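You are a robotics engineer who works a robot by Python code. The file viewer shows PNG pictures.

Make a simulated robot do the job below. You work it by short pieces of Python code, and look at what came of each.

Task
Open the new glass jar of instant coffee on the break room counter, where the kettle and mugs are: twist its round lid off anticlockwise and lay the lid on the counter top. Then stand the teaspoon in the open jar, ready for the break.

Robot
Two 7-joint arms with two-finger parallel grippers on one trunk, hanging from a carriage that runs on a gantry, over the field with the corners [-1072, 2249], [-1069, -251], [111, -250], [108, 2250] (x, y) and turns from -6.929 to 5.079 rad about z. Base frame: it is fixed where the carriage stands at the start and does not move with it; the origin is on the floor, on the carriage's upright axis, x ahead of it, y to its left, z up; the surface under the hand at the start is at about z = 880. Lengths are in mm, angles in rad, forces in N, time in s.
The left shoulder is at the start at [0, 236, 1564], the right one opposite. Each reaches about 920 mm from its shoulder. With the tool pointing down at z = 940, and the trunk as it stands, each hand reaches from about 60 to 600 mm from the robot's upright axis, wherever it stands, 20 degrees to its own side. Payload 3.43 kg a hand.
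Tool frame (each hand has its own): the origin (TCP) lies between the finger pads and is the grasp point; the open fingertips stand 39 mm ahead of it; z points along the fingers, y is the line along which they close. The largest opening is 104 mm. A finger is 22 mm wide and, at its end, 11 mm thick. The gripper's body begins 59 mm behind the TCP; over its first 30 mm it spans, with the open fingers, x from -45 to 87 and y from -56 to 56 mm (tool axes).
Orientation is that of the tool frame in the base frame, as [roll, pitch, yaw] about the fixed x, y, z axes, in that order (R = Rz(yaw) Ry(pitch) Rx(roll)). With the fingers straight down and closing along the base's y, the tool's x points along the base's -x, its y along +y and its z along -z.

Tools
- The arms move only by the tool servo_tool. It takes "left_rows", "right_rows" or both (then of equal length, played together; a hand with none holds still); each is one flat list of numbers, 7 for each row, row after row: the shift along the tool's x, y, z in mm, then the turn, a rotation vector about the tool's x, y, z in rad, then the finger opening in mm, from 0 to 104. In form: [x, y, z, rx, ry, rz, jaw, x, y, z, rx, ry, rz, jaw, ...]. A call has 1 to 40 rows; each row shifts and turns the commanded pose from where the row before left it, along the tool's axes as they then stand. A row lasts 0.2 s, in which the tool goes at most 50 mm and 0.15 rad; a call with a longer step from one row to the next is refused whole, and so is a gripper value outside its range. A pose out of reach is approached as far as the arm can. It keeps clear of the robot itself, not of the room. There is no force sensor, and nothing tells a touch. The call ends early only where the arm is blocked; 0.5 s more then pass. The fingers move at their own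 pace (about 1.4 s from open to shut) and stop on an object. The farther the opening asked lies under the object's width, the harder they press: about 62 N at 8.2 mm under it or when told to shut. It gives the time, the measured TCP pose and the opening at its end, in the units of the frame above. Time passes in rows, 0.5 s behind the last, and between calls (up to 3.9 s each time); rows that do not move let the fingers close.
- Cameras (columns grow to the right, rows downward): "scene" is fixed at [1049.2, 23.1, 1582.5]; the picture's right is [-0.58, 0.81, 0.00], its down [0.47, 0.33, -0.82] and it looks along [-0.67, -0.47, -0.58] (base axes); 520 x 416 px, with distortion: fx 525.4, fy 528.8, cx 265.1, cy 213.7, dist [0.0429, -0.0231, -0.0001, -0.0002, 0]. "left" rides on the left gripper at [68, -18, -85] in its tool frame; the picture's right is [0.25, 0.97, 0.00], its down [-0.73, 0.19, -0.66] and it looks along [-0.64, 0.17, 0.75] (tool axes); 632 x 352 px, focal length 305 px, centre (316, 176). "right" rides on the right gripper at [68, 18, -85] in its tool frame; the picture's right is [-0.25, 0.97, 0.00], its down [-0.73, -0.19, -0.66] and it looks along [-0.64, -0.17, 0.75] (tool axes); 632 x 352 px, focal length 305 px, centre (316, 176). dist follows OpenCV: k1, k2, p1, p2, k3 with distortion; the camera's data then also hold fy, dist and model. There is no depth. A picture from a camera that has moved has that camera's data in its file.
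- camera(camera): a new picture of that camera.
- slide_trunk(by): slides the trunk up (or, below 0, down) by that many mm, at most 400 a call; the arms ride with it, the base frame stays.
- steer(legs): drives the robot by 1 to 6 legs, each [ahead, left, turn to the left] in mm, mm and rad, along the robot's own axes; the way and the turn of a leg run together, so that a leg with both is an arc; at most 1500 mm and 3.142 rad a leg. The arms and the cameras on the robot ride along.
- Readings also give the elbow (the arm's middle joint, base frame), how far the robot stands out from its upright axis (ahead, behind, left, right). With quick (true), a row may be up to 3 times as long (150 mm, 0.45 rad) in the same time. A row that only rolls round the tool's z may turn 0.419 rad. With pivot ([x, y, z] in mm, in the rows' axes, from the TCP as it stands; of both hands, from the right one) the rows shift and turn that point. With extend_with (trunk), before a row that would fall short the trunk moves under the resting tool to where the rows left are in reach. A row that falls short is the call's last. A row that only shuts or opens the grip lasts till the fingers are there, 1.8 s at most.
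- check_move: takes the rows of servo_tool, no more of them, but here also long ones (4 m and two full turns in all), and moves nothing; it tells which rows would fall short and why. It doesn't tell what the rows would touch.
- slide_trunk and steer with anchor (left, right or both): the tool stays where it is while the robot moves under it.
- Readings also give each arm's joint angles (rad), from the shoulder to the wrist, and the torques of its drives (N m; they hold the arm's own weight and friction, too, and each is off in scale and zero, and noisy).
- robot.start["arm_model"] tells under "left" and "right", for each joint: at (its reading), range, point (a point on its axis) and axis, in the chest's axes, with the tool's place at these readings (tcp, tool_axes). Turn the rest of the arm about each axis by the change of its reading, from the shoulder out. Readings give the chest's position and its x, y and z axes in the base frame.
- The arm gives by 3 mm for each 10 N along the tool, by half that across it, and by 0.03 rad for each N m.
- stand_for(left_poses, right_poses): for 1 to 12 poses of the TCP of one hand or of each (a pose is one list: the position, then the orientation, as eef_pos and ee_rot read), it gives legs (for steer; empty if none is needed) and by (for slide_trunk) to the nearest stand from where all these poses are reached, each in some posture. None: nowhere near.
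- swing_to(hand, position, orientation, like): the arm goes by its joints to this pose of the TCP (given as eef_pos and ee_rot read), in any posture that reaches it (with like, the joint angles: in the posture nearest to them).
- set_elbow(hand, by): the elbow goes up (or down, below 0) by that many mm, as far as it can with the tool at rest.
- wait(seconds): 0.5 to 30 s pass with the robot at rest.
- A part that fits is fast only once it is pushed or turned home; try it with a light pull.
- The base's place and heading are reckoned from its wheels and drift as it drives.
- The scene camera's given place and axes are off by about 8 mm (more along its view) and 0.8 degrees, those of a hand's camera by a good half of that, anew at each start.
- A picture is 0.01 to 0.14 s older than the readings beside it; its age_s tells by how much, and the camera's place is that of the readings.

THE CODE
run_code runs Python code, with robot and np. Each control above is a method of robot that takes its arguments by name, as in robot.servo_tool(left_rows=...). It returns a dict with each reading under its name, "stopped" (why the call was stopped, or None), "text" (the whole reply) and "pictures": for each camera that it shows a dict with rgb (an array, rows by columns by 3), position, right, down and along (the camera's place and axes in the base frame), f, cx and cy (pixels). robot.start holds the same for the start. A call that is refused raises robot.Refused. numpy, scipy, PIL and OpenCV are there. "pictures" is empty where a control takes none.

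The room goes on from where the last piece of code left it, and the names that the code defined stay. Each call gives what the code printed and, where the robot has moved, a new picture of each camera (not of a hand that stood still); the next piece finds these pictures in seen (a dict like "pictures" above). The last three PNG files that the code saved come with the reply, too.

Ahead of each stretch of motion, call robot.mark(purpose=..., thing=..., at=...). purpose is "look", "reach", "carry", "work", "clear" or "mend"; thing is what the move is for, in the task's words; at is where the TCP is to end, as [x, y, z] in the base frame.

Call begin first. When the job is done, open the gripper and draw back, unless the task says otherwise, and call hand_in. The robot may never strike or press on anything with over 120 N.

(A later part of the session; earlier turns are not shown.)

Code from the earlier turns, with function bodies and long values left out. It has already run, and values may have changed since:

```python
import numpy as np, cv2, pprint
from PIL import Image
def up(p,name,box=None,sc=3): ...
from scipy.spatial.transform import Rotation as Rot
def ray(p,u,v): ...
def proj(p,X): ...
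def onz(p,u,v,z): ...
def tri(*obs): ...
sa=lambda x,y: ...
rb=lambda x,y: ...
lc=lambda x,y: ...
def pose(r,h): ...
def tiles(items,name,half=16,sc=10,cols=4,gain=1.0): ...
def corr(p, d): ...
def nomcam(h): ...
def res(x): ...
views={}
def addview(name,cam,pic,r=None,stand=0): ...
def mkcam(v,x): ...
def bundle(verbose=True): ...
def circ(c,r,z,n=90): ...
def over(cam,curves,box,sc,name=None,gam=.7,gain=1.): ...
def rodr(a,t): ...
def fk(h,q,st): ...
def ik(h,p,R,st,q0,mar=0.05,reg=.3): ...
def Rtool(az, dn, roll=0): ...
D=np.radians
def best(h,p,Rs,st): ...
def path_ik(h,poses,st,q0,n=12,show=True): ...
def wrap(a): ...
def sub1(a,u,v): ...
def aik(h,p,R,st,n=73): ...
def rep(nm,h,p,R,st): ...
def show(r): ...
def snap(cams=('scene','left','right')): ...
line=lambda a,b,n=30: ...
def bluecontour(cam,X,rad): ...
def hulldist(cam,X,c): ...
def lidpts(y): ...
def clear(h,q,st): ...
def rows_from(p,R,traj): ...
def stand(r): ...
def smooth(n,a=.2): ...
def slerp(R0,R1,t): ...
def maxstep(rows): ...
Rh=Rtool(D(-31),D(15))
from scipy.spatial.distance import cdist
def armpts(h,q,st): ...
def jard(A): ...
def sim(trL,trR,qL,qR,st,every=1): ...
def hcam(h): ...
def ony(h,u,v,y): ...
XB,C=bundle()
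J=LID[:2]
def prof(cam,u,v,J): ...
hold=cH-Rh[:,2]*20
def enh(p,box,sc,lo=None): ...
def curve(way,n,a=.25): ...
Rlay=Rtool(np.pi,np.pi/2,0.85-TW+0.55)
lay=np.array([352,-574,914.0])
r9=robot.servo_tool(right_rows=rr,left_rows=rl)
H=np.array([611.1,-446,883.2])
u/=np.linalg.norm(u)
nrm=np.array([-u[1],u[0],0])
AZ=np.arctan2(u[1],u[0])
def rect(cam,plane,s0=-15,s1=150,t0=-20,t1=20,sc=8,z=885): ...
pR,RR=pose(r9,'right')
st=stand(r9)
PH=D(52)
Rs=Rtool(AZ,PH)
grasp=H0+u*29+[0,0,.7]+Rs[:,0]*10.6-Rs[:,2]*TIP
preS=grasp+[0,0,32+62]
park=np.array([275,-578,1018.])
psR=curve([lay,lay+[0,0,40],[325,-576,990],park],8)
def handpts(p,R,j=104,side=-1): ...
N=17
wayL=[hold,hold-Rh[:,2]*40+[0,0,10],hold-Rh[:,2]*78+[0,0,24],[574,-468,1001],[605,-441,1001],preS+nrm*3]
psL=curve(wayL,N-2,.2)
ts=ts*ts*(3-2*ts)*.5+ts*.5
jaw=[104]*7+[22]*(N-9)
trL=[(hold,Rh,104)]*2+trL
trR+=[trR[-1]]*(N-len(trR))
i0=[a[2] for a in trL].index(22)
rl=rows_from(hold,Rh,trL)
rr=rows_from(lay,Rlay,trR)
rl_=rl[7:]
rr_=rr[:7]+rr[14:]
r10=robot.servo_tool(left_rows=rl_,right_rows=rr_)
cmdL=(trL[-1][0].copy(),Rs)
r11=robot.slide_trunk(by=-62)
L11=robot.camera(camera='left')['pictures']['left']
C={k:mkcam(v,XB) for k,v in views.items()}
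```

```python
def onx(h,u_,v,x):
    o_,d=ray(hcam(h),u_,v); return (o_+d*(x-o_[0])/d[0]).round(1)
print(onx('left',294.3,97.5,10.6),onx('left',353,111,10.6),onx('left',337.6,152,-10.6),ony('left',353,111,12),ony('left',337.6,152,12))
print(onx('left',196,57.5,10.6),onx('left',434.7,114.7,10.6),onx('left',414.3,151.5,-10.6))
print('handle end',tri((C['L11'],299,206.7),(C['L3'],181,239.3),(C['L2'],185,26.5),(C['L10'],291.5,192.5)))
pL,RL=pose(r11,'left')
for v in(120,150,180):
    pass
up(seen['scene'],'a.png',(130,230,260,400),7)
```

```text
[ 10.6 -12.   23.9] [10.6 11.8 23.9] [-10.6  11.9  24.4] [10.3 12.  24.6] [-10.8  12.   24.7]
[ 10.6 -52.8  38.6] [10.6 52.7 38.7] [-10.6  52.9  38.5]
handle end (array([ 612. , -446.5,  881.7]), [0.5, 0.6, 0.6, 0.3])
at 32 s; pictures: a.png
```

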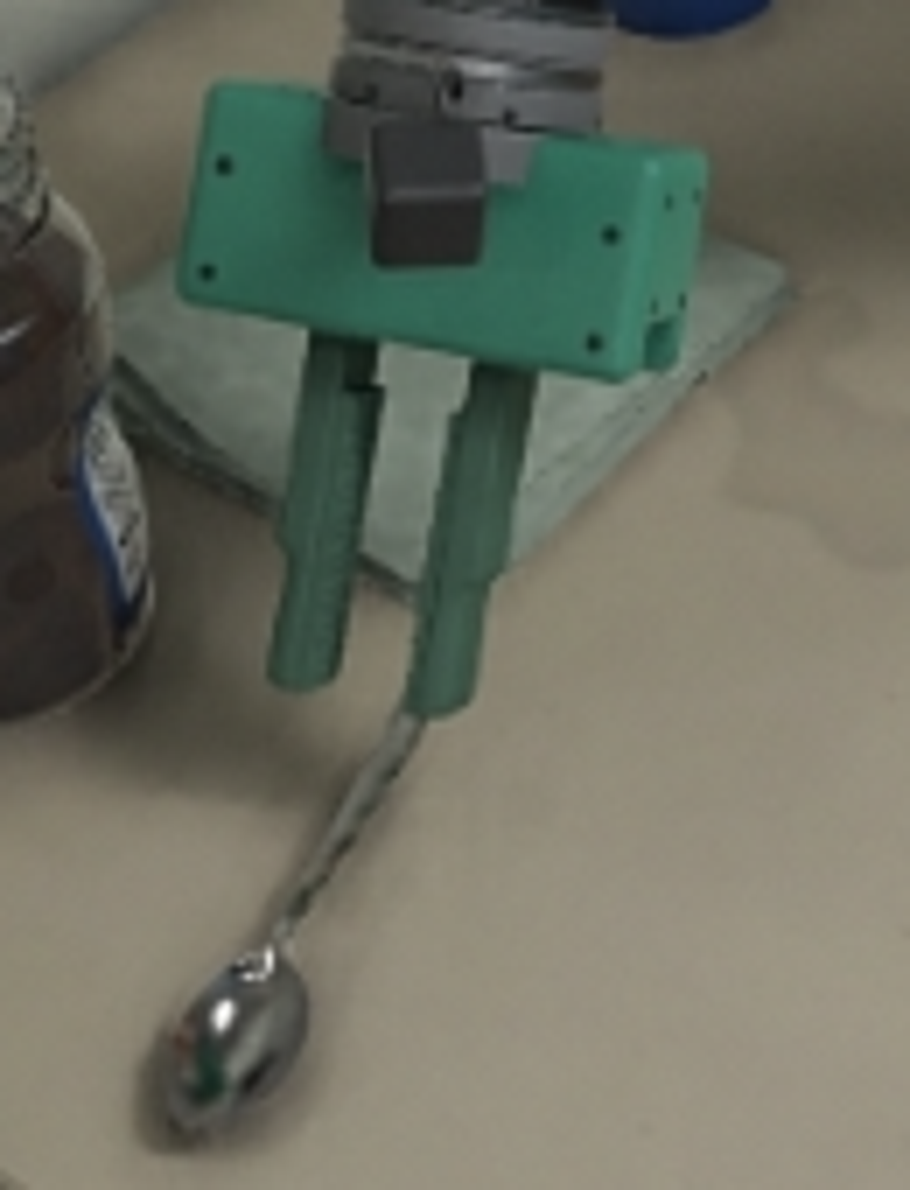

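```python
H0=np.r_[H[:2],881.0]-nrm*0.7
grasp=H0+u*33+Rs[:,0]*10.6-Rs[:,2]*21.6; print(grasp.round(1))
pL,RL=pose(r11,'left')
fr=[.25,.55,.8,.94,1]; trL=[]
for t in fr:
    p=pL+(grasp-pL)*np.array([min(1,t*1.6),min(1,t*1.6),t]); trL.append((p,Rs,17))
rl=rows_from(pL,Rs,trL)+[0,0,0,0,0,0,0]
ck=robot.check_move(left_rows=rl)['text']; print(ck); assert 'every row is in reach' in ck
robot.mark(purpose='reach',thing='teaspoon',at=grasp.round().tolist())
r12=robot.servo_tool(left_rows=rl); show(r12)
```

```text
[ 637.6 -436.8  904.5]
every row is in reach
stopped None
clock 34.6
left_eef_pos [636.1, -437.0, 903.8]
left_ee_rot [-3.137, -0.663, 0.361]
left_gripper_width 8.2
left_joint angles [-0.864, 0.848, -0.058, 0.675, 2.042, 1.524, 0.916]
left_joint torques [-0.65, 18.43, 21.74, 14.13, -0.63, -0.26, -0.13]
right_eef_pos [274.6, -578.9, 954.9]
right_ee_rot [-3.14, 0.005, 1.309]
right_gripper_width 88.3
right_joint angles [0.539, -1.049, 0.642, 2.264, 2.257, 2.356, -2.731]
right_joint torques [1.08, -2.45, 8.02, 9.54, 0.13, -0.1, -0.19]
robot x, y, heading [100.1, -236.6, -0.006]
chest position [103.1, -237.2, 1342.8]
at 35 s; pictures: scene, left
```

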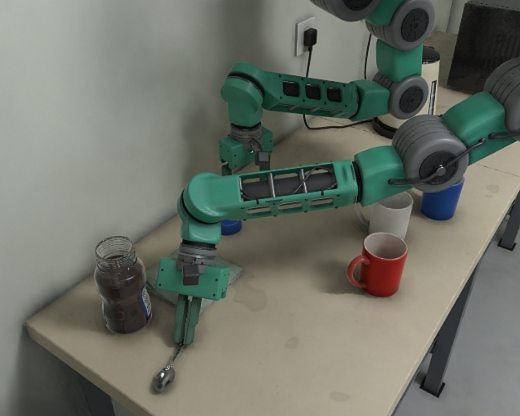

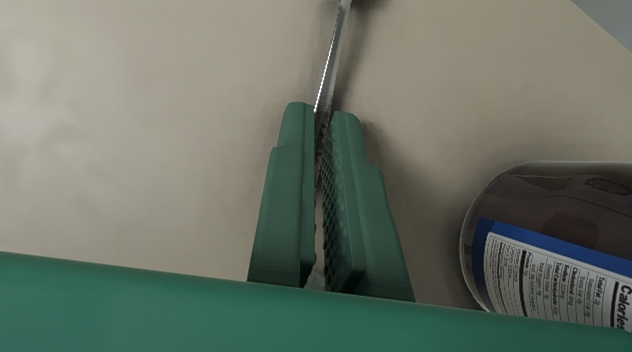

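```python
addview('S12','scene',seen['scene'],stand=1); addview('L12','left',seen['left'],r12,1)
pG=(grasp+pose(r12,'left')[0])/2; st=stand(r12)
sp=np.array([np.r_[H[:2],0]+u*s_+nrm*(t_-.7)+[0,0,z_] for s_,t_,z_ in[(1,0,882.5),(20,0,883.5),(40,0,886),(60,0,890),(80,0,893),(96,0,892),(118,13.5,888),(118,-13.5,888),(120,0,881.5),(141,0,889)]])
SP=(sp-pG)@Rs; print(SP.round(1))
Ri=Rtool(D(3),D(36),np.pi)
print('axis',(Ri@(SP[-1]-SP[0])).round(1))
ctr=np.r_[J,1062.]; bowlc=(SP[6]+SP[7]+SP[8]+SP[9])/4
pI=np.r_[J-(Ri@bowlc)[:2],1062-(Ri@SP[-1])[2]]; print(pI.round(1),(pI+SP@Ri.T).round())
N=26; trL=[(pG+[0,0,6],Rs,0),(pG+nrm*2+[0,0,20],Rs,0)]
p0=trL[-1][0]
for t in smooth(N-2,.12):
    R=Rtool(AZ+(D(3)-AZ)*t,PH+(D(36)-PH)*t,np.pi*t)
    fz=1-(1-t)**1.7; fy=np.clip((t-.25)/.75,0,1); fy=fy*fy*(3-2*fy)
    p=p0+(pI-p0)*[t,fy,fz]+np.array([-22,14,0])*np.sin(np.pi*min(1,t*1.25))
    trL.append((p,R,0))
print([round(jard(p+SP@R.T)) for p,R,_ in trL]); print([round((p+SP@R.T)[:,2].min()) for p,R,_ in trL])
pR,RR=pose(r12,'right')
qa,qb=sim([(a,b,8) for a,b,_ in trL],[(pR,RR,88)]*N,np.array(r12['left_joint angles']),np.array(r12['right_joint angles']),st,2)
rl=rows_from(pG,Rs,trL); print(maxstep(rl)); print(robot.check_move(left_rows=rl)['text'])
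```

```text
[[-34.1   0.1   0.9]
 [-18.5   0.1  11.8]
 [ -1.2   0.1  22.1]
 [ 17.    0.1  31.3]
 [ 34.6   0.1  41.2]
 [ 46.6   0.1  51.9]
 [ 61.5 -13.4  68.6]
 [ 61.5  13.6  68.6]
 [ 59.1   0.1  74.9]
 [ 80.2   0.1  82. ]]
axis [  -1.6   -0.1 -140.1]
[ 638.5 -549.6 1175.1] [[ 659. -548. 1202.]
 [ 659. -548. 1183.]
 [ 657. -548. 1163.]
 [ 654. -549. 1143.]
 [ 651. -549. 1123.]
 [ 653. -549. 1107.]
 [ 658. -562. 1085.]
 [ 657. -535. 1085.]
 [ 664. -548. 1083.]
 [ 658. -548. 1062.]]
code38:14: RuntimeWarning: invalid value encountered in scalar power
  fz=1-(1-t)**1.7; fy=np.clip((t-.25)/.75,0,1); fy=fy*fy*(3-2*fy)
Traceback (most recent call last):
  File "code38", line 17, in <module>
    print([round(jard(p+SP@R.T)) for p,R,_ in trL]); print([round((p+SP@R.T)[:,2].min()) for p,R,_ in trL])
           ~~~~~^^^^^^^^^^^^^^^^
ValueError: cannot convert float NaN to integer
at 35 s; pictures: none, as the robot has not moved
```

```python
N=26; trL=[(pG+[0,0,6],Rs,0),(pG+nrm*2+[0,0,20],Rs,0)]
p0=trL[-1][0]
for t in np.clip(smooth(N-2,.12),0,1):
    R=Rtool(AZ+(D(3)-AZ)*t,PH+(D(36)-PH)*t,np.pi*t)
    fz=1-(1-t)**1.9; fy=np.clip((t-.3)/.7,0,1); fy=fy*fy*(3-2*fy)
    p=p0+(pI-p0)*[t,fy,fz]+np.array([-22,14,0])*np.sin(np.pi*min(1,t*1.25))
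    trL.append((p,R,0))
print([round(jard(p+SP@R.T)) for p,R,_ in trL]); print([round((p+SP@R.T)[:,2].min()) for p,R,_ in trL])
pR,RR=pose(r12,'right')
qa,qb=sim([(a,b,8) for a,b,_ in trL],[(pR,RR,88)]*N,np.array(r12['left_joint angles']),np.array(r12['right_joint angles']),st,2)
rl=rows_from(pG,Rs,trL); print(maxstep(rl)); print(robot.check_move(left_rows=rl)['text'])
```

```text
[72, 74, 77, 81, 84, 84, 75, 67, 59, 52, 43, 33, 23, 9, 6, 9, 11, 12, 13, 13, 13, 13, 13, 14, 14, 14]
[888, 902, 909, 923, 944, 962, 980, 995, 1008, 1019, 1028, 1037, 1044, 1050, 1054, 1057, 1059, 1060, 1061, 1061, 1061, 1061, 1061, 1062, 1062, 1062]
0 [ 637. -437.  910.] minz 887 hh 237 arm 148 jar 16 mug 72 e 0.0 0.0 [-0.86  0.82 -0.04  0.71  2.04  1.55  0.89]
2 [ 635. -434.  931.] minz 908 hh 232 arm 149 jar 18 mug 72 e 0.0 0.0 [-0.86  0.76  0.01  0.8   2.02  1.63  0.76]
4 [ 629. -430.  966.] minz 940 hh 223 arm 148 jar 24 mug 74 e 0.0 0.0 [-0.87  0.66  0.11  0.92  1.97  1.73  0.4 ]
6 [ 622. -426. 1004.] minz 976 hh 209 arm 140 jar 40 mug 81 e 0.0 0.0 [-0.88  0.58  0.2   1.01  1.92  1.81 -0.  ]
8 [ 617. -423. 1038.] minz 1010 hh 202 arm 135 jar 62 mug 88 e 0.0 0.0 [-0.88  0.52  0.29  1.07  1.88  1.87 -0.38]
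10 [ 615. -424. 1069.] minz 1040 hh 206 arm 135 jar 75 mug 92 e 0.0 0.0 [-0.89  0.49  0.36  1.09  1.85  1.9  -0.74]
12 [ 616. -436. 1096.] minz 1068 hh 207 arm 134 jar 71 mug 101 e 0.0 0.0 [-0.91  0.51  0.4   1.06  1.83  1.91 -1.06]
14 [ 619. -456. 1119.] minz 1092 hh 206 arm 133 jar 68 mug 115 e 0.0 0.0 [-0.92  0.57  0.42  0.99  1.82  1.89 -1.35]
16 [ 624. -481. 1138.] minz 1110 hh 211 arm 133 jar 70 mug 136 e 0.0 0.0 [-0.94  0.66  0.42  0.89  1.83  1.84 -1.6 ]
18 [ 632. -507. 1154.] minz 1125 hh 220 arm 132 jar 78 mug 161 e 0.0 0.0 [-0.96  0.77  0.39  0.77  1.84  1.78 -1.84]
20 [ 638. -530. 1165.] minz 1138 hh 220 arm 128 jar 90 mug 185 e 0.0 0.0 [-0.97  0.88  0.35  0.65  1.85  1.7  -2.07]
22 [ 638. -544. 1172.] minz 1148 hh 208 arm 124 jar 100 mug 196 e 0.0 0.0 [-0.99  0.91  0.36  0.59  1.86  1.65 -2.32]
24 [ 638. -549. 1175.] minz 1154 hh 203 arm 122 jar 106 mug 197 e 0.0 0.0 [-0.99  0.9   0.39  0.56  1.86  1.61 -2.55]
25 [ 638. -550. 1175.] minz 1154 hh 203 arm 122 jar 106 mug 196 e 0.0 0.0 [-0.99  0.89  0.4   0.56  1.86  1.61 -2.6 ]
(np.float64(20.8), np.float64(0.155))
every row is in reach
at 35 s; pictures: scene
```

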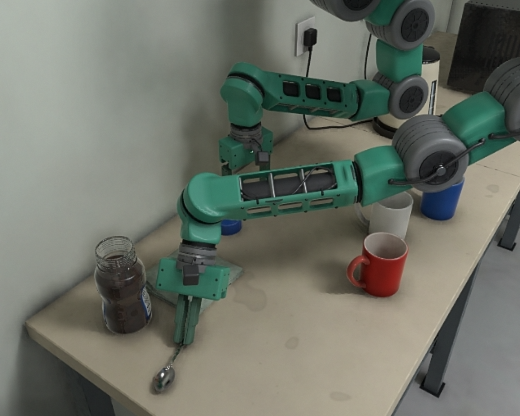

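```python
N=28; trL=[(pG+[0,0,6],Rs,0),(pG+nrm*2+[0,0,20],Rs,0)]
p0=trL[-1][0]
for t in np.clip(smooth(N-2,.12),0,1):
    R=Rtool(AZ+(D(3)-AZ)*t,PH+(D(36)-PH)*t,np.pi*t)
    fz=1-(1-t)**1.9; fy=np.clip((t-.3)/.7,0,1); fy=fy*fy*(3-2*fy)
    p=p0+(pI-p0)*[t,fy,fz]+np.array([-22,14,0])*np.sin(np.pi*min(1,t*1.25))+[0,0,16*np.sin(np.pi*t)]
    trL.append((p,R,0))
print([round(jard(p+SP@R.T)) for p,R,_ in trL])
rl=rows_from(pG,Rs,trL); print(maxstep(rl)); ck=robot.check_move(left_rows=rl)['text']; print(ck)
assert 'every row is in reach' in ck and maxstep(rl)[1]<.15
robot.mark(purpose='carry',thing='teaspoon',at=pI.round().tolist())
r13=robot.servo_tool(left_rows=rl); show(r13)
```

```text
[72, 74, 76, 80, 83, 84, 79, 71, 63, 56, 49, 41, 32, 25, 21, 22, 24, 25, 25, 25, 24, 23, 21, 19, 17, 16, 15, 14]
(np.float64(20.6), np.float64(0.143))
every row is in reach
stopped None
clock 40.6
left_eef_pos [637.6, -552.0, 1174.8]
left_ee_rot [3.136, 0.942, -3.094]
left_gripper_width 8.2
left_joint angles [-0.993, 0.906, 0.405, 0.534, 1.862, 1.6, -2.59]
left_joint torques [-0.7, 20.82, 23.91, 15.06, -0.81, -0.63, -0.12]
right_eef_pos [274.9, -579.4, 955.0]
right_ee_rot [-3.14, 0.005, 1.309]
right_gripper_width 88.3
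right_joint angles [0.539, -1.052, 0.651, 2.264, 2.25, 2.368, -2.74]
right_joint torques [0.95, -1.95, 7.84, 9.96, 0.11, -0.11, -0.16]
robot x, y, heading [100.1, -236.6, -0.006]
chest position [103.0, -238.1, 1341.4]
at 41 s; pictures: scene, left
```

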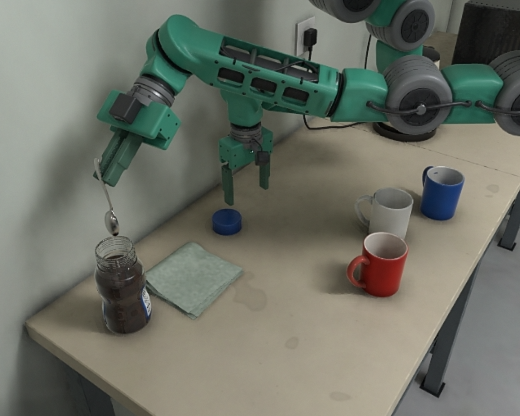

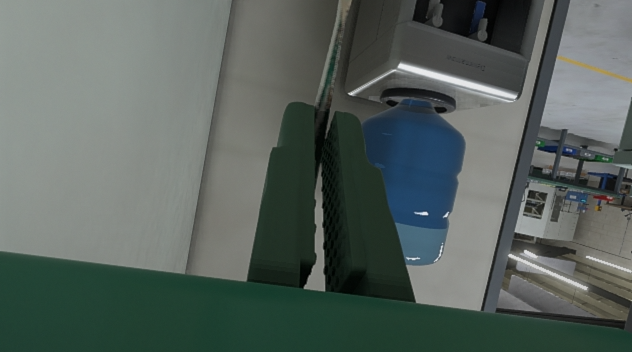

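```python
addview('S13','scene',seen['scene'],stand=1); addview('L13','left',seen['left'],r13,1)
C={k:mkcam(v,XB) for k,v in views.items()}
pL,RL=pose(r13,'left'); W=pL+SP@RL.T; print(W.round(1))
def avg(n=4): return dict(C['S13'],rgb=np.mean([np.asarray(robot.camera(camera='scene')['pictures']['scene']['rgb']).astype(float) for _ in range(n)],0))
cs=avg()
box=(75,145,160,290)
Image.fromarray(np.hstack([over(cs,[],box,8),over(cs,[W,circ(J,28.5,1043),circ(J,36,997)],box,8)])).save('a.png')
Image.fromarray(np.hstack([over(C[k],[views[k]['pose'][0]+SP@views[k]['pose'][1].T],(280,0,380,180),5) for k in('L12','L13')])).save('b.png')
```

```text
[[ 658.3 -550.9 1201.8]
 [ 658.  -550.8 1182.8]
 [ 656.2 -550.8 1162.7]
 [ 652.9 -551.  1142.6]
 [ 650.5 -551.  1122.5]
 [ 652.1 -550.9 1106.6]
 [ 657.5 -564.  1084.7]
 [ 656.1 -537.1 1084.8]
 [ 663.4 -550.2 1082.9]
 [ 656.6 -550.5 1061.7]]
at 41 s; pictures: a.png, b.png
```

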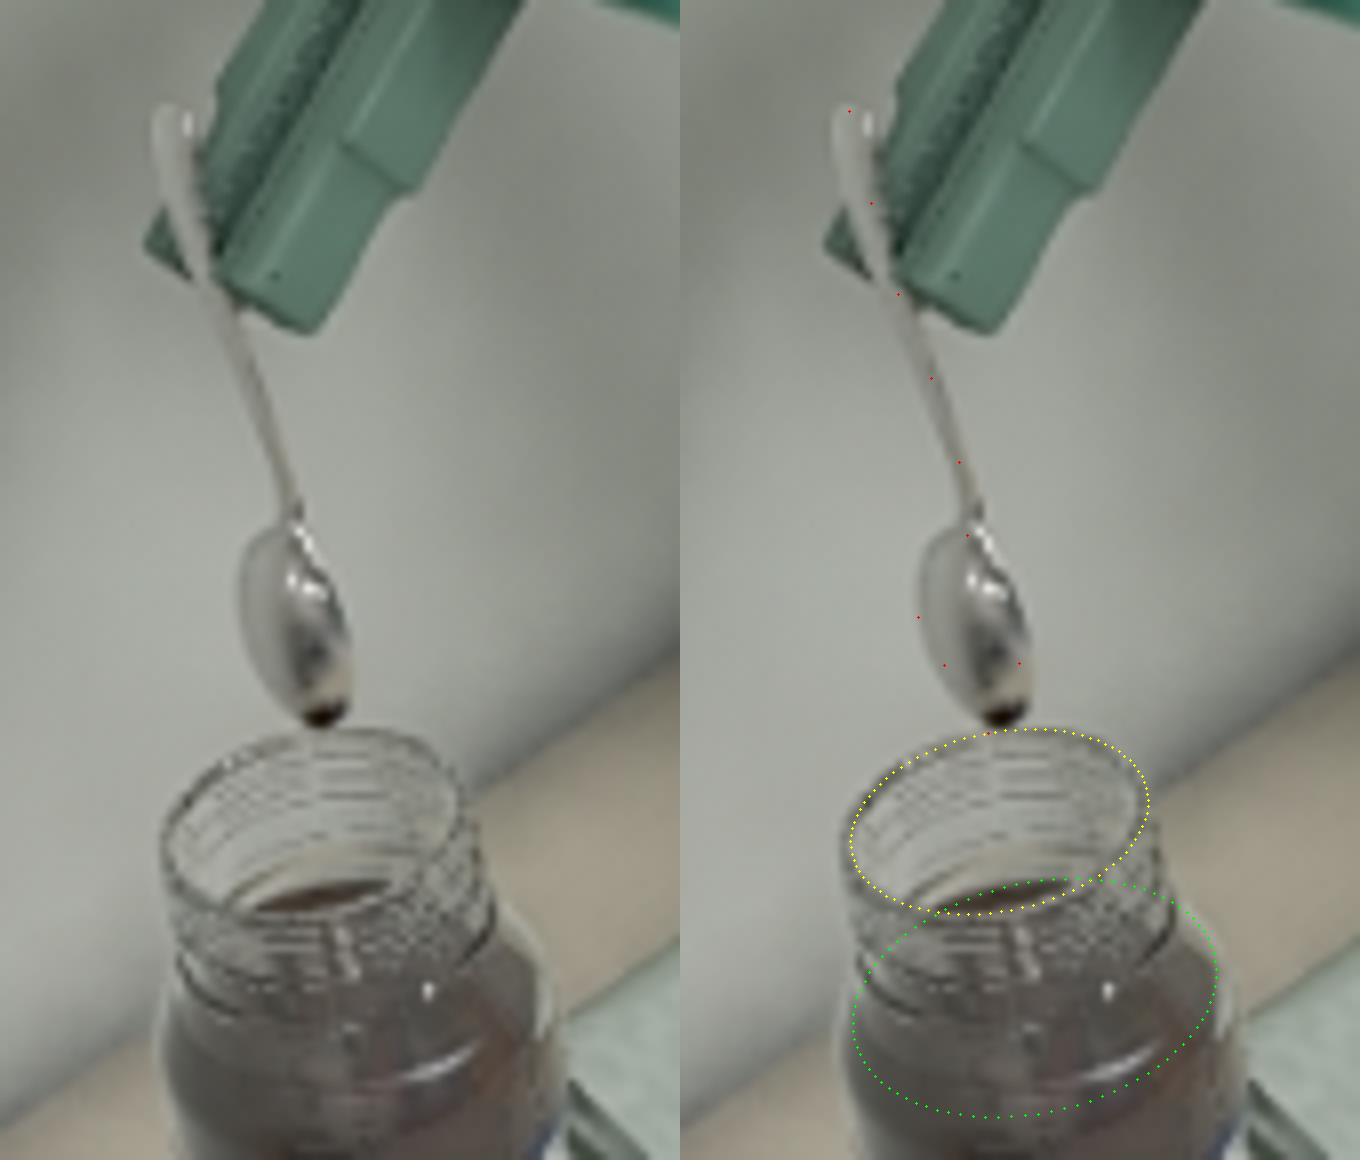

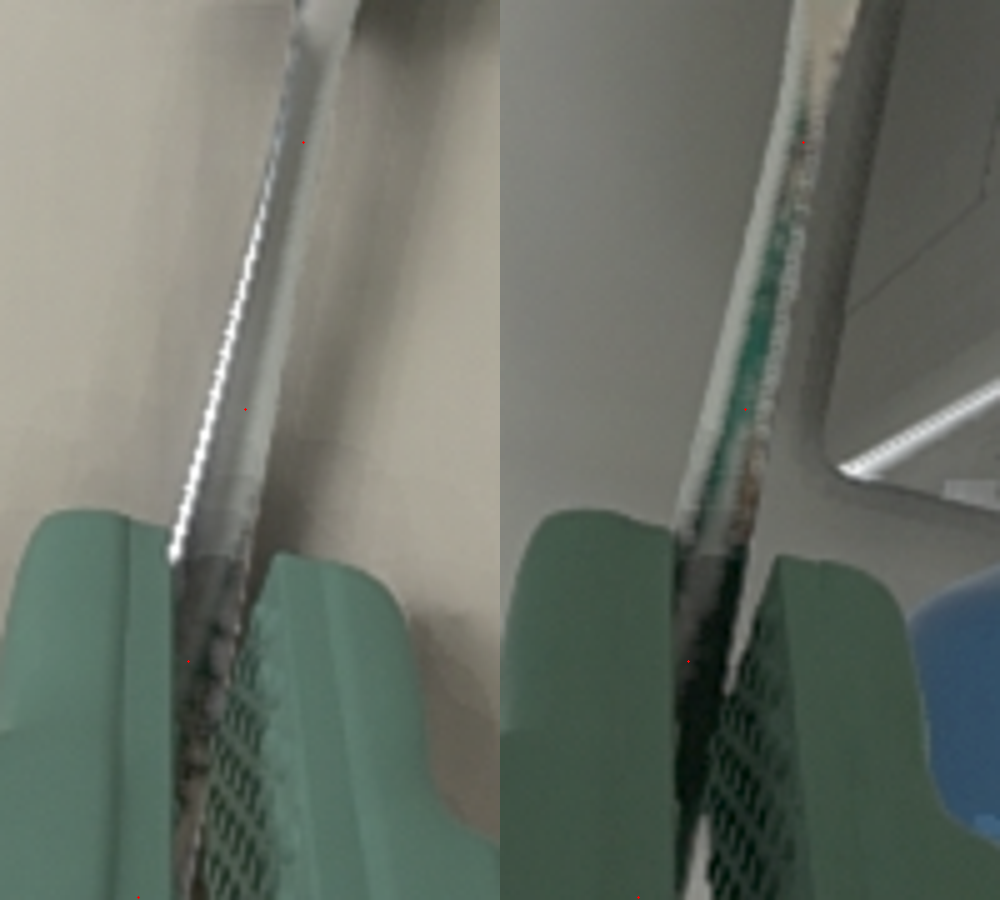

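```python
cur=pI.copy()
def movL(deltas,jaw=0,Rn=None):
    global cur,Ri
    tr=[(cur+np.array(d,float),Ri if Rn is None else Rn[i],jaw) for i,d in enumerate(deltas)]
    rows=rows_from(cur,Ri,tr); ck=robot.check_move(left_rows=rows)['text']; assert 'every row is in reach' in ck,ck
    r=robot.servo_tool(left_rows=rows); cur=tr[-1][0]; Ri=tr[-1][1]; show(r); print('cmd',cur.round(1),'tip',(cur+Ri@SP[-1]).round(1)); return r
robot.mark(purpose='carry',thing='teaspoon',at=(pI+[2,1,-69]).round().tolist())
r14=movL([[1,1,-9],[2,1,-26],[2,1,-43],[2,1,-55],[2,1,-62],[2,1,-66],[2,1,-69]])
def look(r,name='a.png',box=(75,170,175,300)):
    cs=avg(); p,R=pose(r,'left'); Image.fromarray(np.hstack([over(cs,[],box,7),over(cs,[p+SP@R.T,circ(J,28.5,1043),circ(J,36,997)],box,7)])).save(name); return cs
cs14=look(r14)
```

```text
stopped None
clock 42.5
left_eef_pos [639.5, -549.9, 1105.7]
left_ee_rot [3.136, 0.939, -3.093]
left_gripper_width 8.2
left_joint angles [-0.99, 0.866, 0.332, 0.524, 1.883, 1.491, -2.456]
left_joint torques [-0.99, 20.32, 24.75, 15.86, -0.85, -0.63, -0.17]
right_eef_pos [274.7, -579.2, 955.0]
right_ee_rot [-3.14, 0.005, 1.309]
right_gripper_width 88.3
right_joint angles [0.539, -1.052, 0.651, 2.264, 2.25, 2.368, -2.74]
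right_joint torques [0.99, -2.46, 8.06, 9.89, 0.11, -0.13, -0.18]
robot x, y, heading [100.1, -236.6, -0.006]
chest position [102.9, -238.0, 1341.4]
cmd [ 640.5 -548.6 1106.1] tip [ 659.6 -547.4  993. ]
at 43 s; pictures: scene, left, a.png
```

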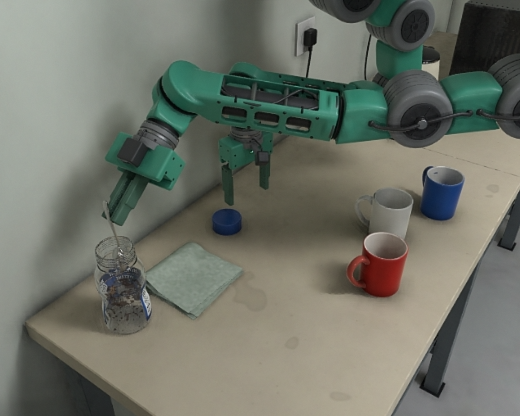

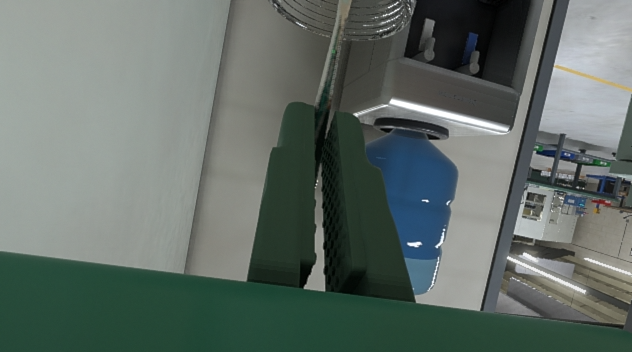

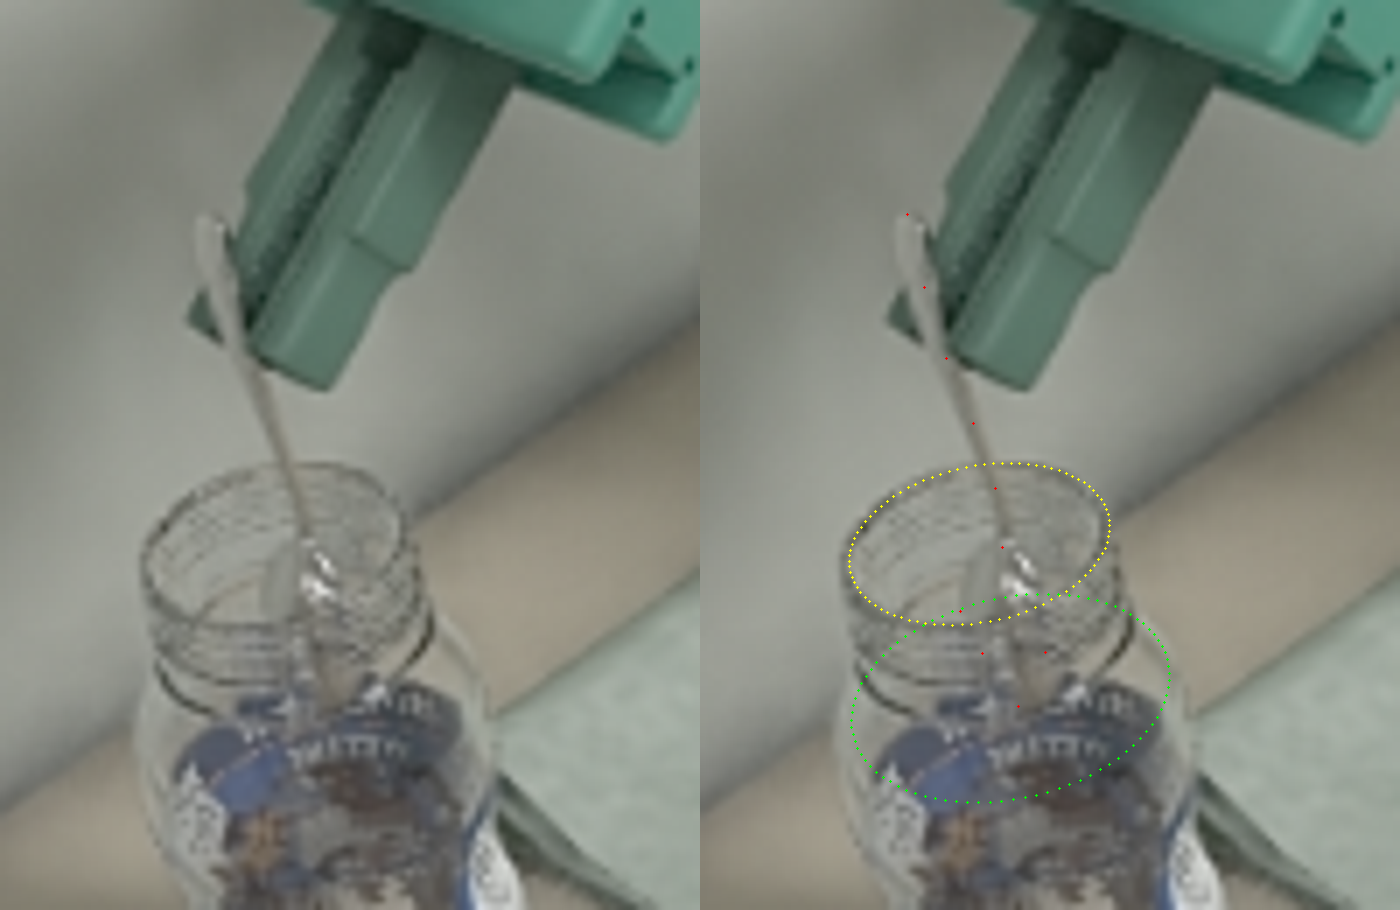

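```python
box=(80,225,170,345)
Image.fromarray(np.hstack([over(C['S13'],[],box,8),over(cs14,[],box,8)])).save('a.png')
over(cs14,[],(0,180,300,416),4,'b.png')
d=np.abs(cs14['rgb']-np.asarray(C['S13']['rgb']).astype(float)).mean(2)
Image.fromarray(np.clip(d*6,0,255).astype(np.uint8)).resize((1040,832)).save('c.png')
```

```text
at 43 s; pictures: a.png, b.png, c.png
```

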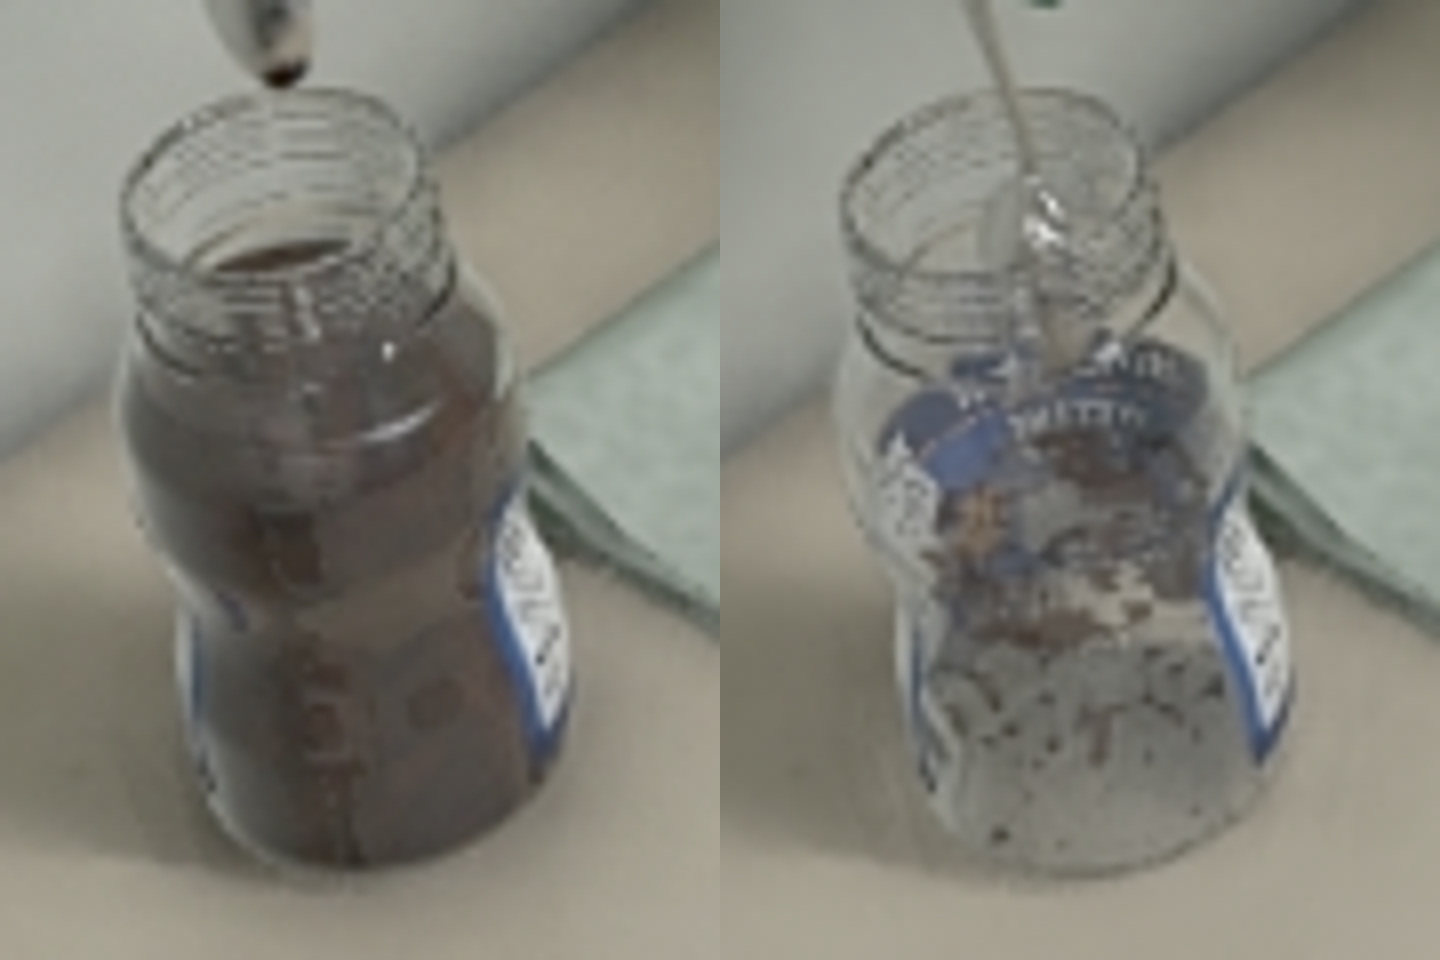

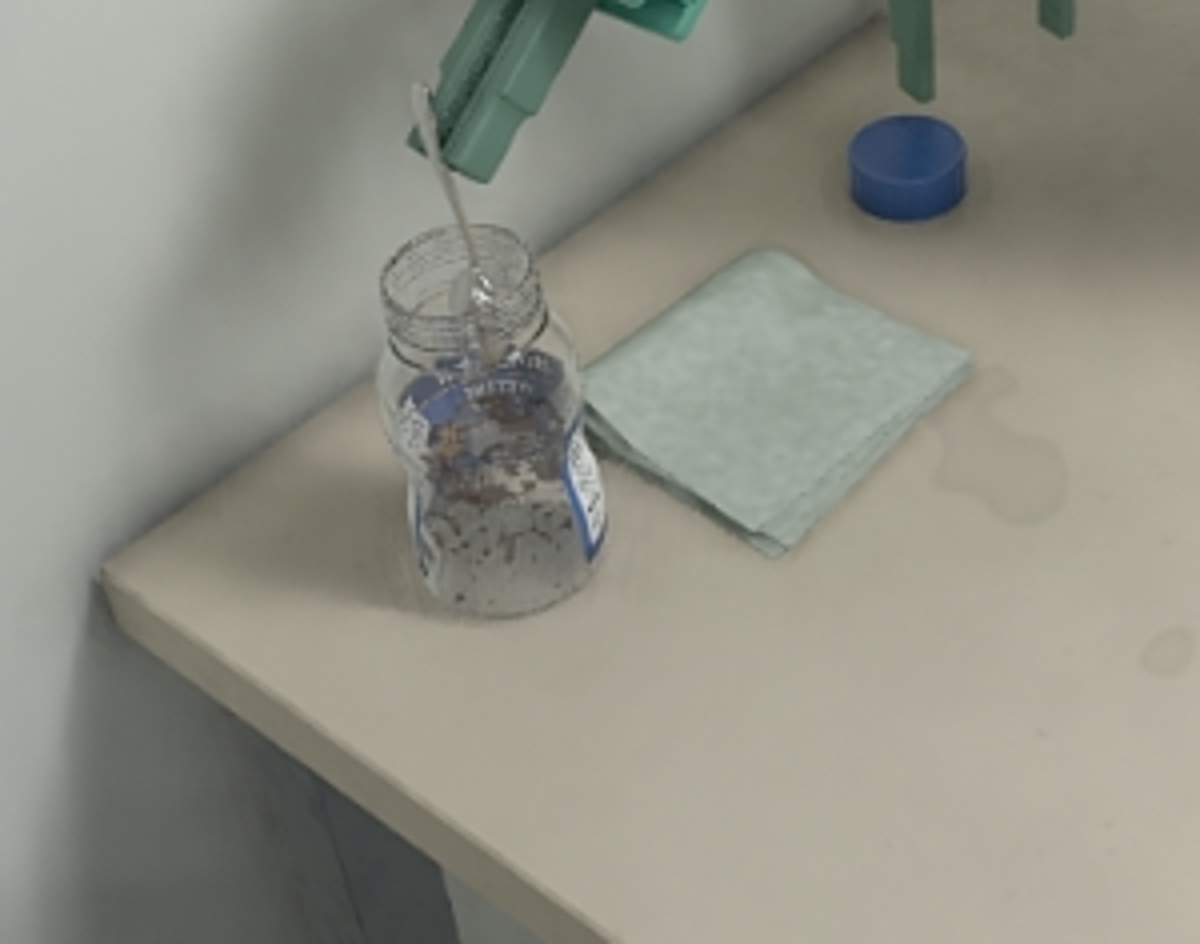

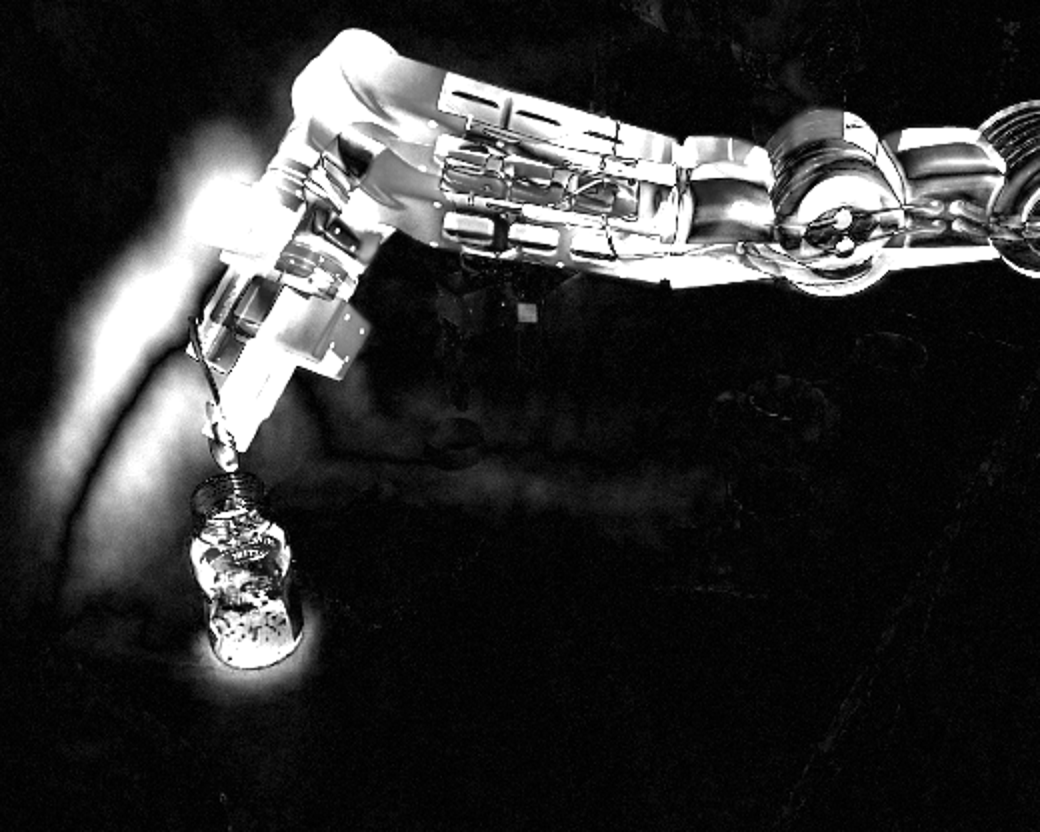

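```python
def fingerpts(j):
    tip=38.6-.177*(104-j)
    return np.array([[x,sy*(j/2+y),tip-z] for x in np.linspace(-11,11,7) for sy in(-1,1) for z in np.arange(0,70,2.) for y in(0,6,11.5 if z<30 else 15)])
ring=np.array([(r_,z) for z in np.arange(1014,1044.6,1.) for r_ in(25.3,27,29)]+[(25.3+(1014-z)*.6,z) for z in np.arange(996,1014,1.)]+[(np.interp(z,[886,925,943,965,996],[36,36,32,36,36]),z) for z in np.arange(886,996,1.)])
def glass(X):
    return cdist(np.stack([np.linalg.norm(X[:,:2]-J,axis=1),X[:,2]],1),ring).min()
SPd=np.vstack([line(SP[i],SP[i+1],6) for i in range(5)]+[line(SP[5],SP[k],6) for k in(6,7,8)]+[line(SP[9],SP[k],6) for k in(6,7,8)])
st=stand(r14)
for dn in(36,42,48):
    R=Rtool(D(3),D(dn),np.pi); best_=None
    for dx in np.arange(-20,12,1.):
        for z in np.arange(1075,1030,-1.):
            p=np.r_[J+dx*np.array([np.cos(D(3)),np.sin(D(3))]),z]
            if min(glass(p+fingerpts(13)@R.T),glass(p+SPd@R.T))<3: break
            t=(p+R@SP[-1])
            if best_ is None or t[2]<best_[1][2]: best_=(p,t)
    q_,e=ik('left',best_[0],R,st,np.array(r14['left_joint angles']),mar=.02,reg=1.)
    print(dn,best_[0].round(1),best_[1].round(1),q_.round(2),round(e,1))
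```

```text
36 [ 651.4 -548.8 1055. ] [ 670.5 -547.6  941.9] [-0.97  0.93  0.2   0.46  1.89  1.36 -2.31] 0.0
42 [ 651.4 -548.8 1055. ] [ 658.6 -548.2  940.5] [-0.95  1.    0.18  0.42  1.99  1.4  -2.38] 0.0
48 [ 651.4 -548.8 1056. ] [ 646.6 -548.9  941.4] [-0.94  1.1   0.12  0.37  2.09  1.43 -2.44] 0.0
at 43 s; pictures: none, as the robot has not moved
```

```python
goal=np.array([651.6,-548.2,1056.]); Rg=Rtool(D(3),D(40),np.pi); c0=cur.copy(); R0=Ri.copy()
robot.mark(purpose='carry',thing='teaspoon',at=goal.round().tolist())
base_tq=np.array(r14['left_joint torques'])
for k in range(1,5):
    fs=[(k-.5)/4,k/4]
    tg=[c0+(goal-c0)*np.array([min(1,f*1.4),f,f]) for f in fs]; Rn=[slerp(R0,Rg,min(1,f*1.4)) for f in fs]
    rows=rows_from(cur,Ri,[(a,b,0) for a,b in zip(tg,Rn)])
    r15=robot.servo_tool(left_rows=rows); cur,Ri=tg[-1],Rn[-1]
    p,R=pose(r15,'left'); tq=np.array(r15['left_joint torques'])
    print(k,(p-cur).round(1),tq,'tip',(p+R@SP[-1]).round(1),r15['left_gripper_width'],r15['stopped'])
    if p[2]-cur[2]>1.5 or r15['stopped'] or (base_tq[1:3]-tq[1:3]).min()>2.5: print('load'); break
cs15=look(r15,box=(75,205,175,345))
```

```text
1 [ 0.5 -1.7  0.4] [-0.79 20.14 24.52 15.98 -0.77 -0.52 -0.17] tip [ 660.9 -549.   980.4] 8.2 None
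2 [-0.1 -1.6 -2.6] [-0.86 20.72 24.87 16.18 -0.82 -0.6  -0.18] tip [ 661.7 -549.2  964.5] 8.2 None
3 [ 0.  -0.9 -1.9] [-0.74 20.79 24.73 15.89 -0.78 -0.54 -0.18] tip [ 662.7 -547.8  952.4] 8.2 None
4 [ 0.2 -2.6 -2. ] [-0.54 20.62 24.02 15.42 -0.74 -0.49 -0.17] tip [ 663.2 -549.4  939.9] 8.2 None
at 47 s; pictures: scene, left, a.png
```

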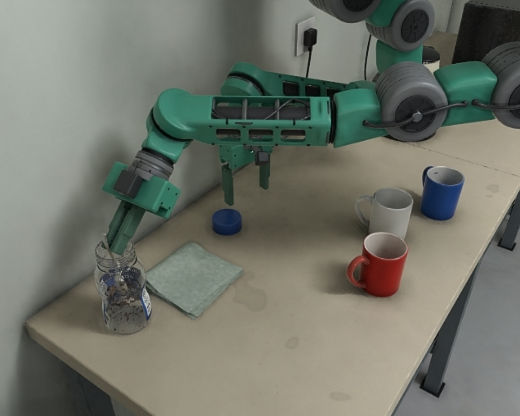

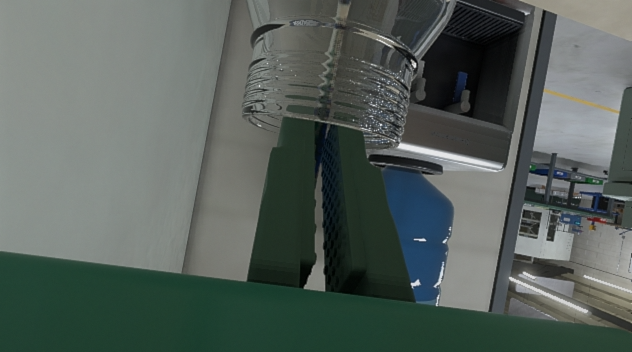

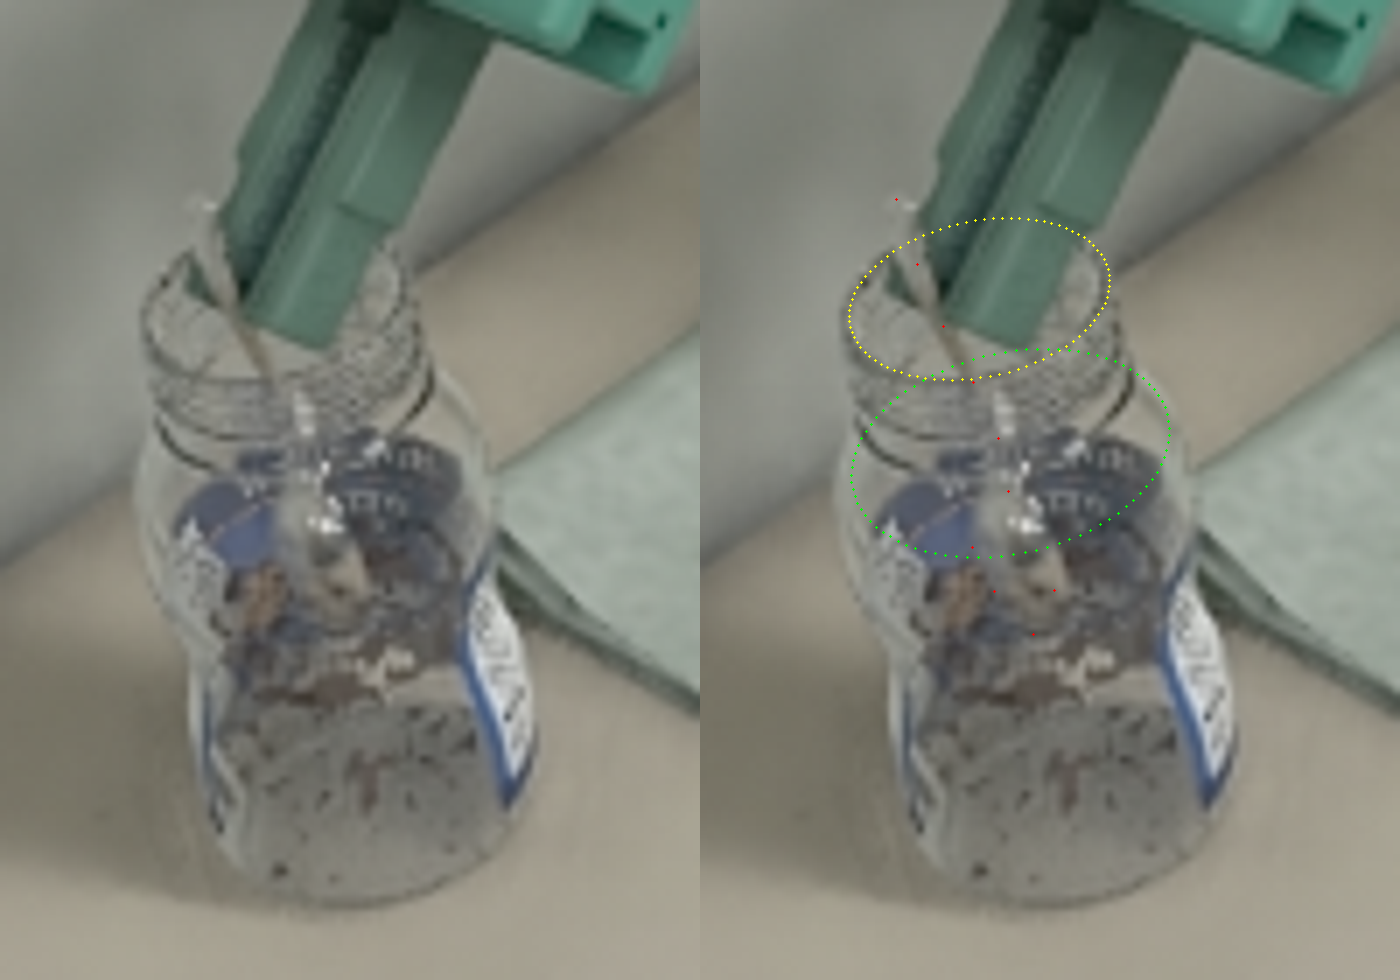

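```python
addview('L15','left',seen['left'],r15,1); C={k:mkcam(v,XB) for k,v in views.items()}
p,R=pose(r15,'left'); print(p,[round(glass(p+d+fingerpts(j)@R.T),1) for j in(8,13) for d in(np.zeros(3),np.array([0,2,1.]))])
over(C['L15'],[circ(J,28.5,1043),circ(J,25.5,1043),circ(J,29,1014)],(220,0,470,200),5,'a.png')
```

```text
[ 651.8 -550.8 1054. ] [np.float64(2.8), np.float64(4.6), np.float64(1.3), np.float64(3.1)]
at 47 s; pictures: a.png
```

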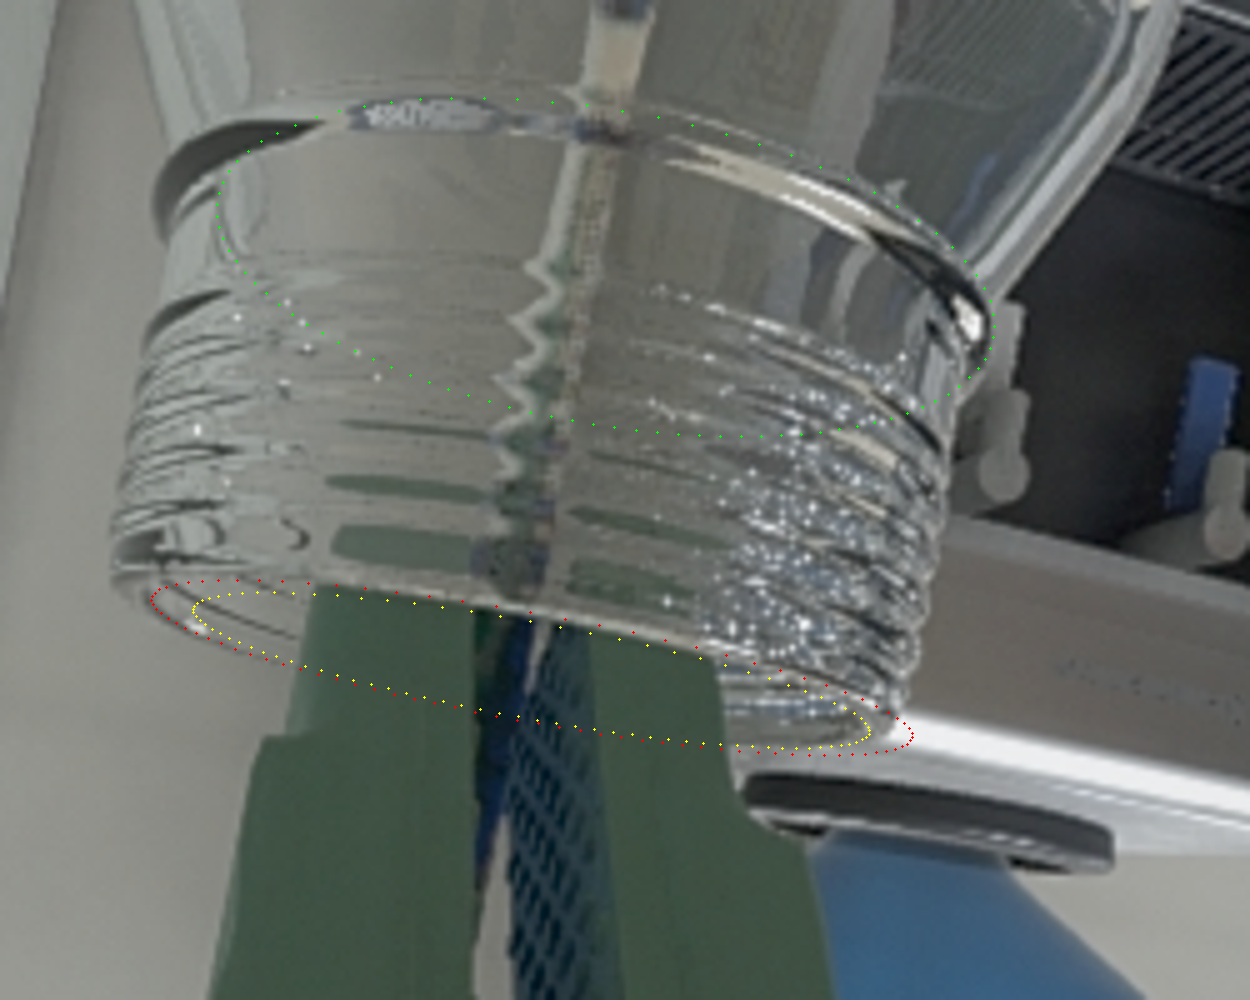

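```python
robot.mark(purpose='clear',thing='teaspoon',at=cur.round().tolist())
r16=robot.servo_tool(left_rows=[0,0,0,0,0,0,9.0]); show(r16)
cs16=look(r16,box=(75,205,175,345))
```

```text
stopped None
clock 47.5
left_eef_pos [651.7, -549.5, 1053.7]
left_ee_rot [3.133, 0.875, -3.096]
left_gripper_width 10.4
left_joint angles [-0.965, 1.016, 0.162, 0.396, 1.957, 1.377, -2.342]
left_joint torques [-0.87, 20.92, 24.1, 15.25, -0.81, -0.52, -0.13]
right_eef_pos [274.7, -579.2, 955.0]
right_ee_rot [-3.14, 0.005, 1.309]
right_gripper_width 88.3
right_joint angles [0.539, -1.052, 0.651, 2.264, 2.25, 2.368, -2.74]
right_joint torques [0.97, -2.12, 7.81, 9.91, 0.1, -0.12, -0.16]
robot x, y, heading [100.1, -236.6, -0.006]
chest position [102.9, -238.0, 1341.4]
at 48 s; pictures: scene, a.png
```

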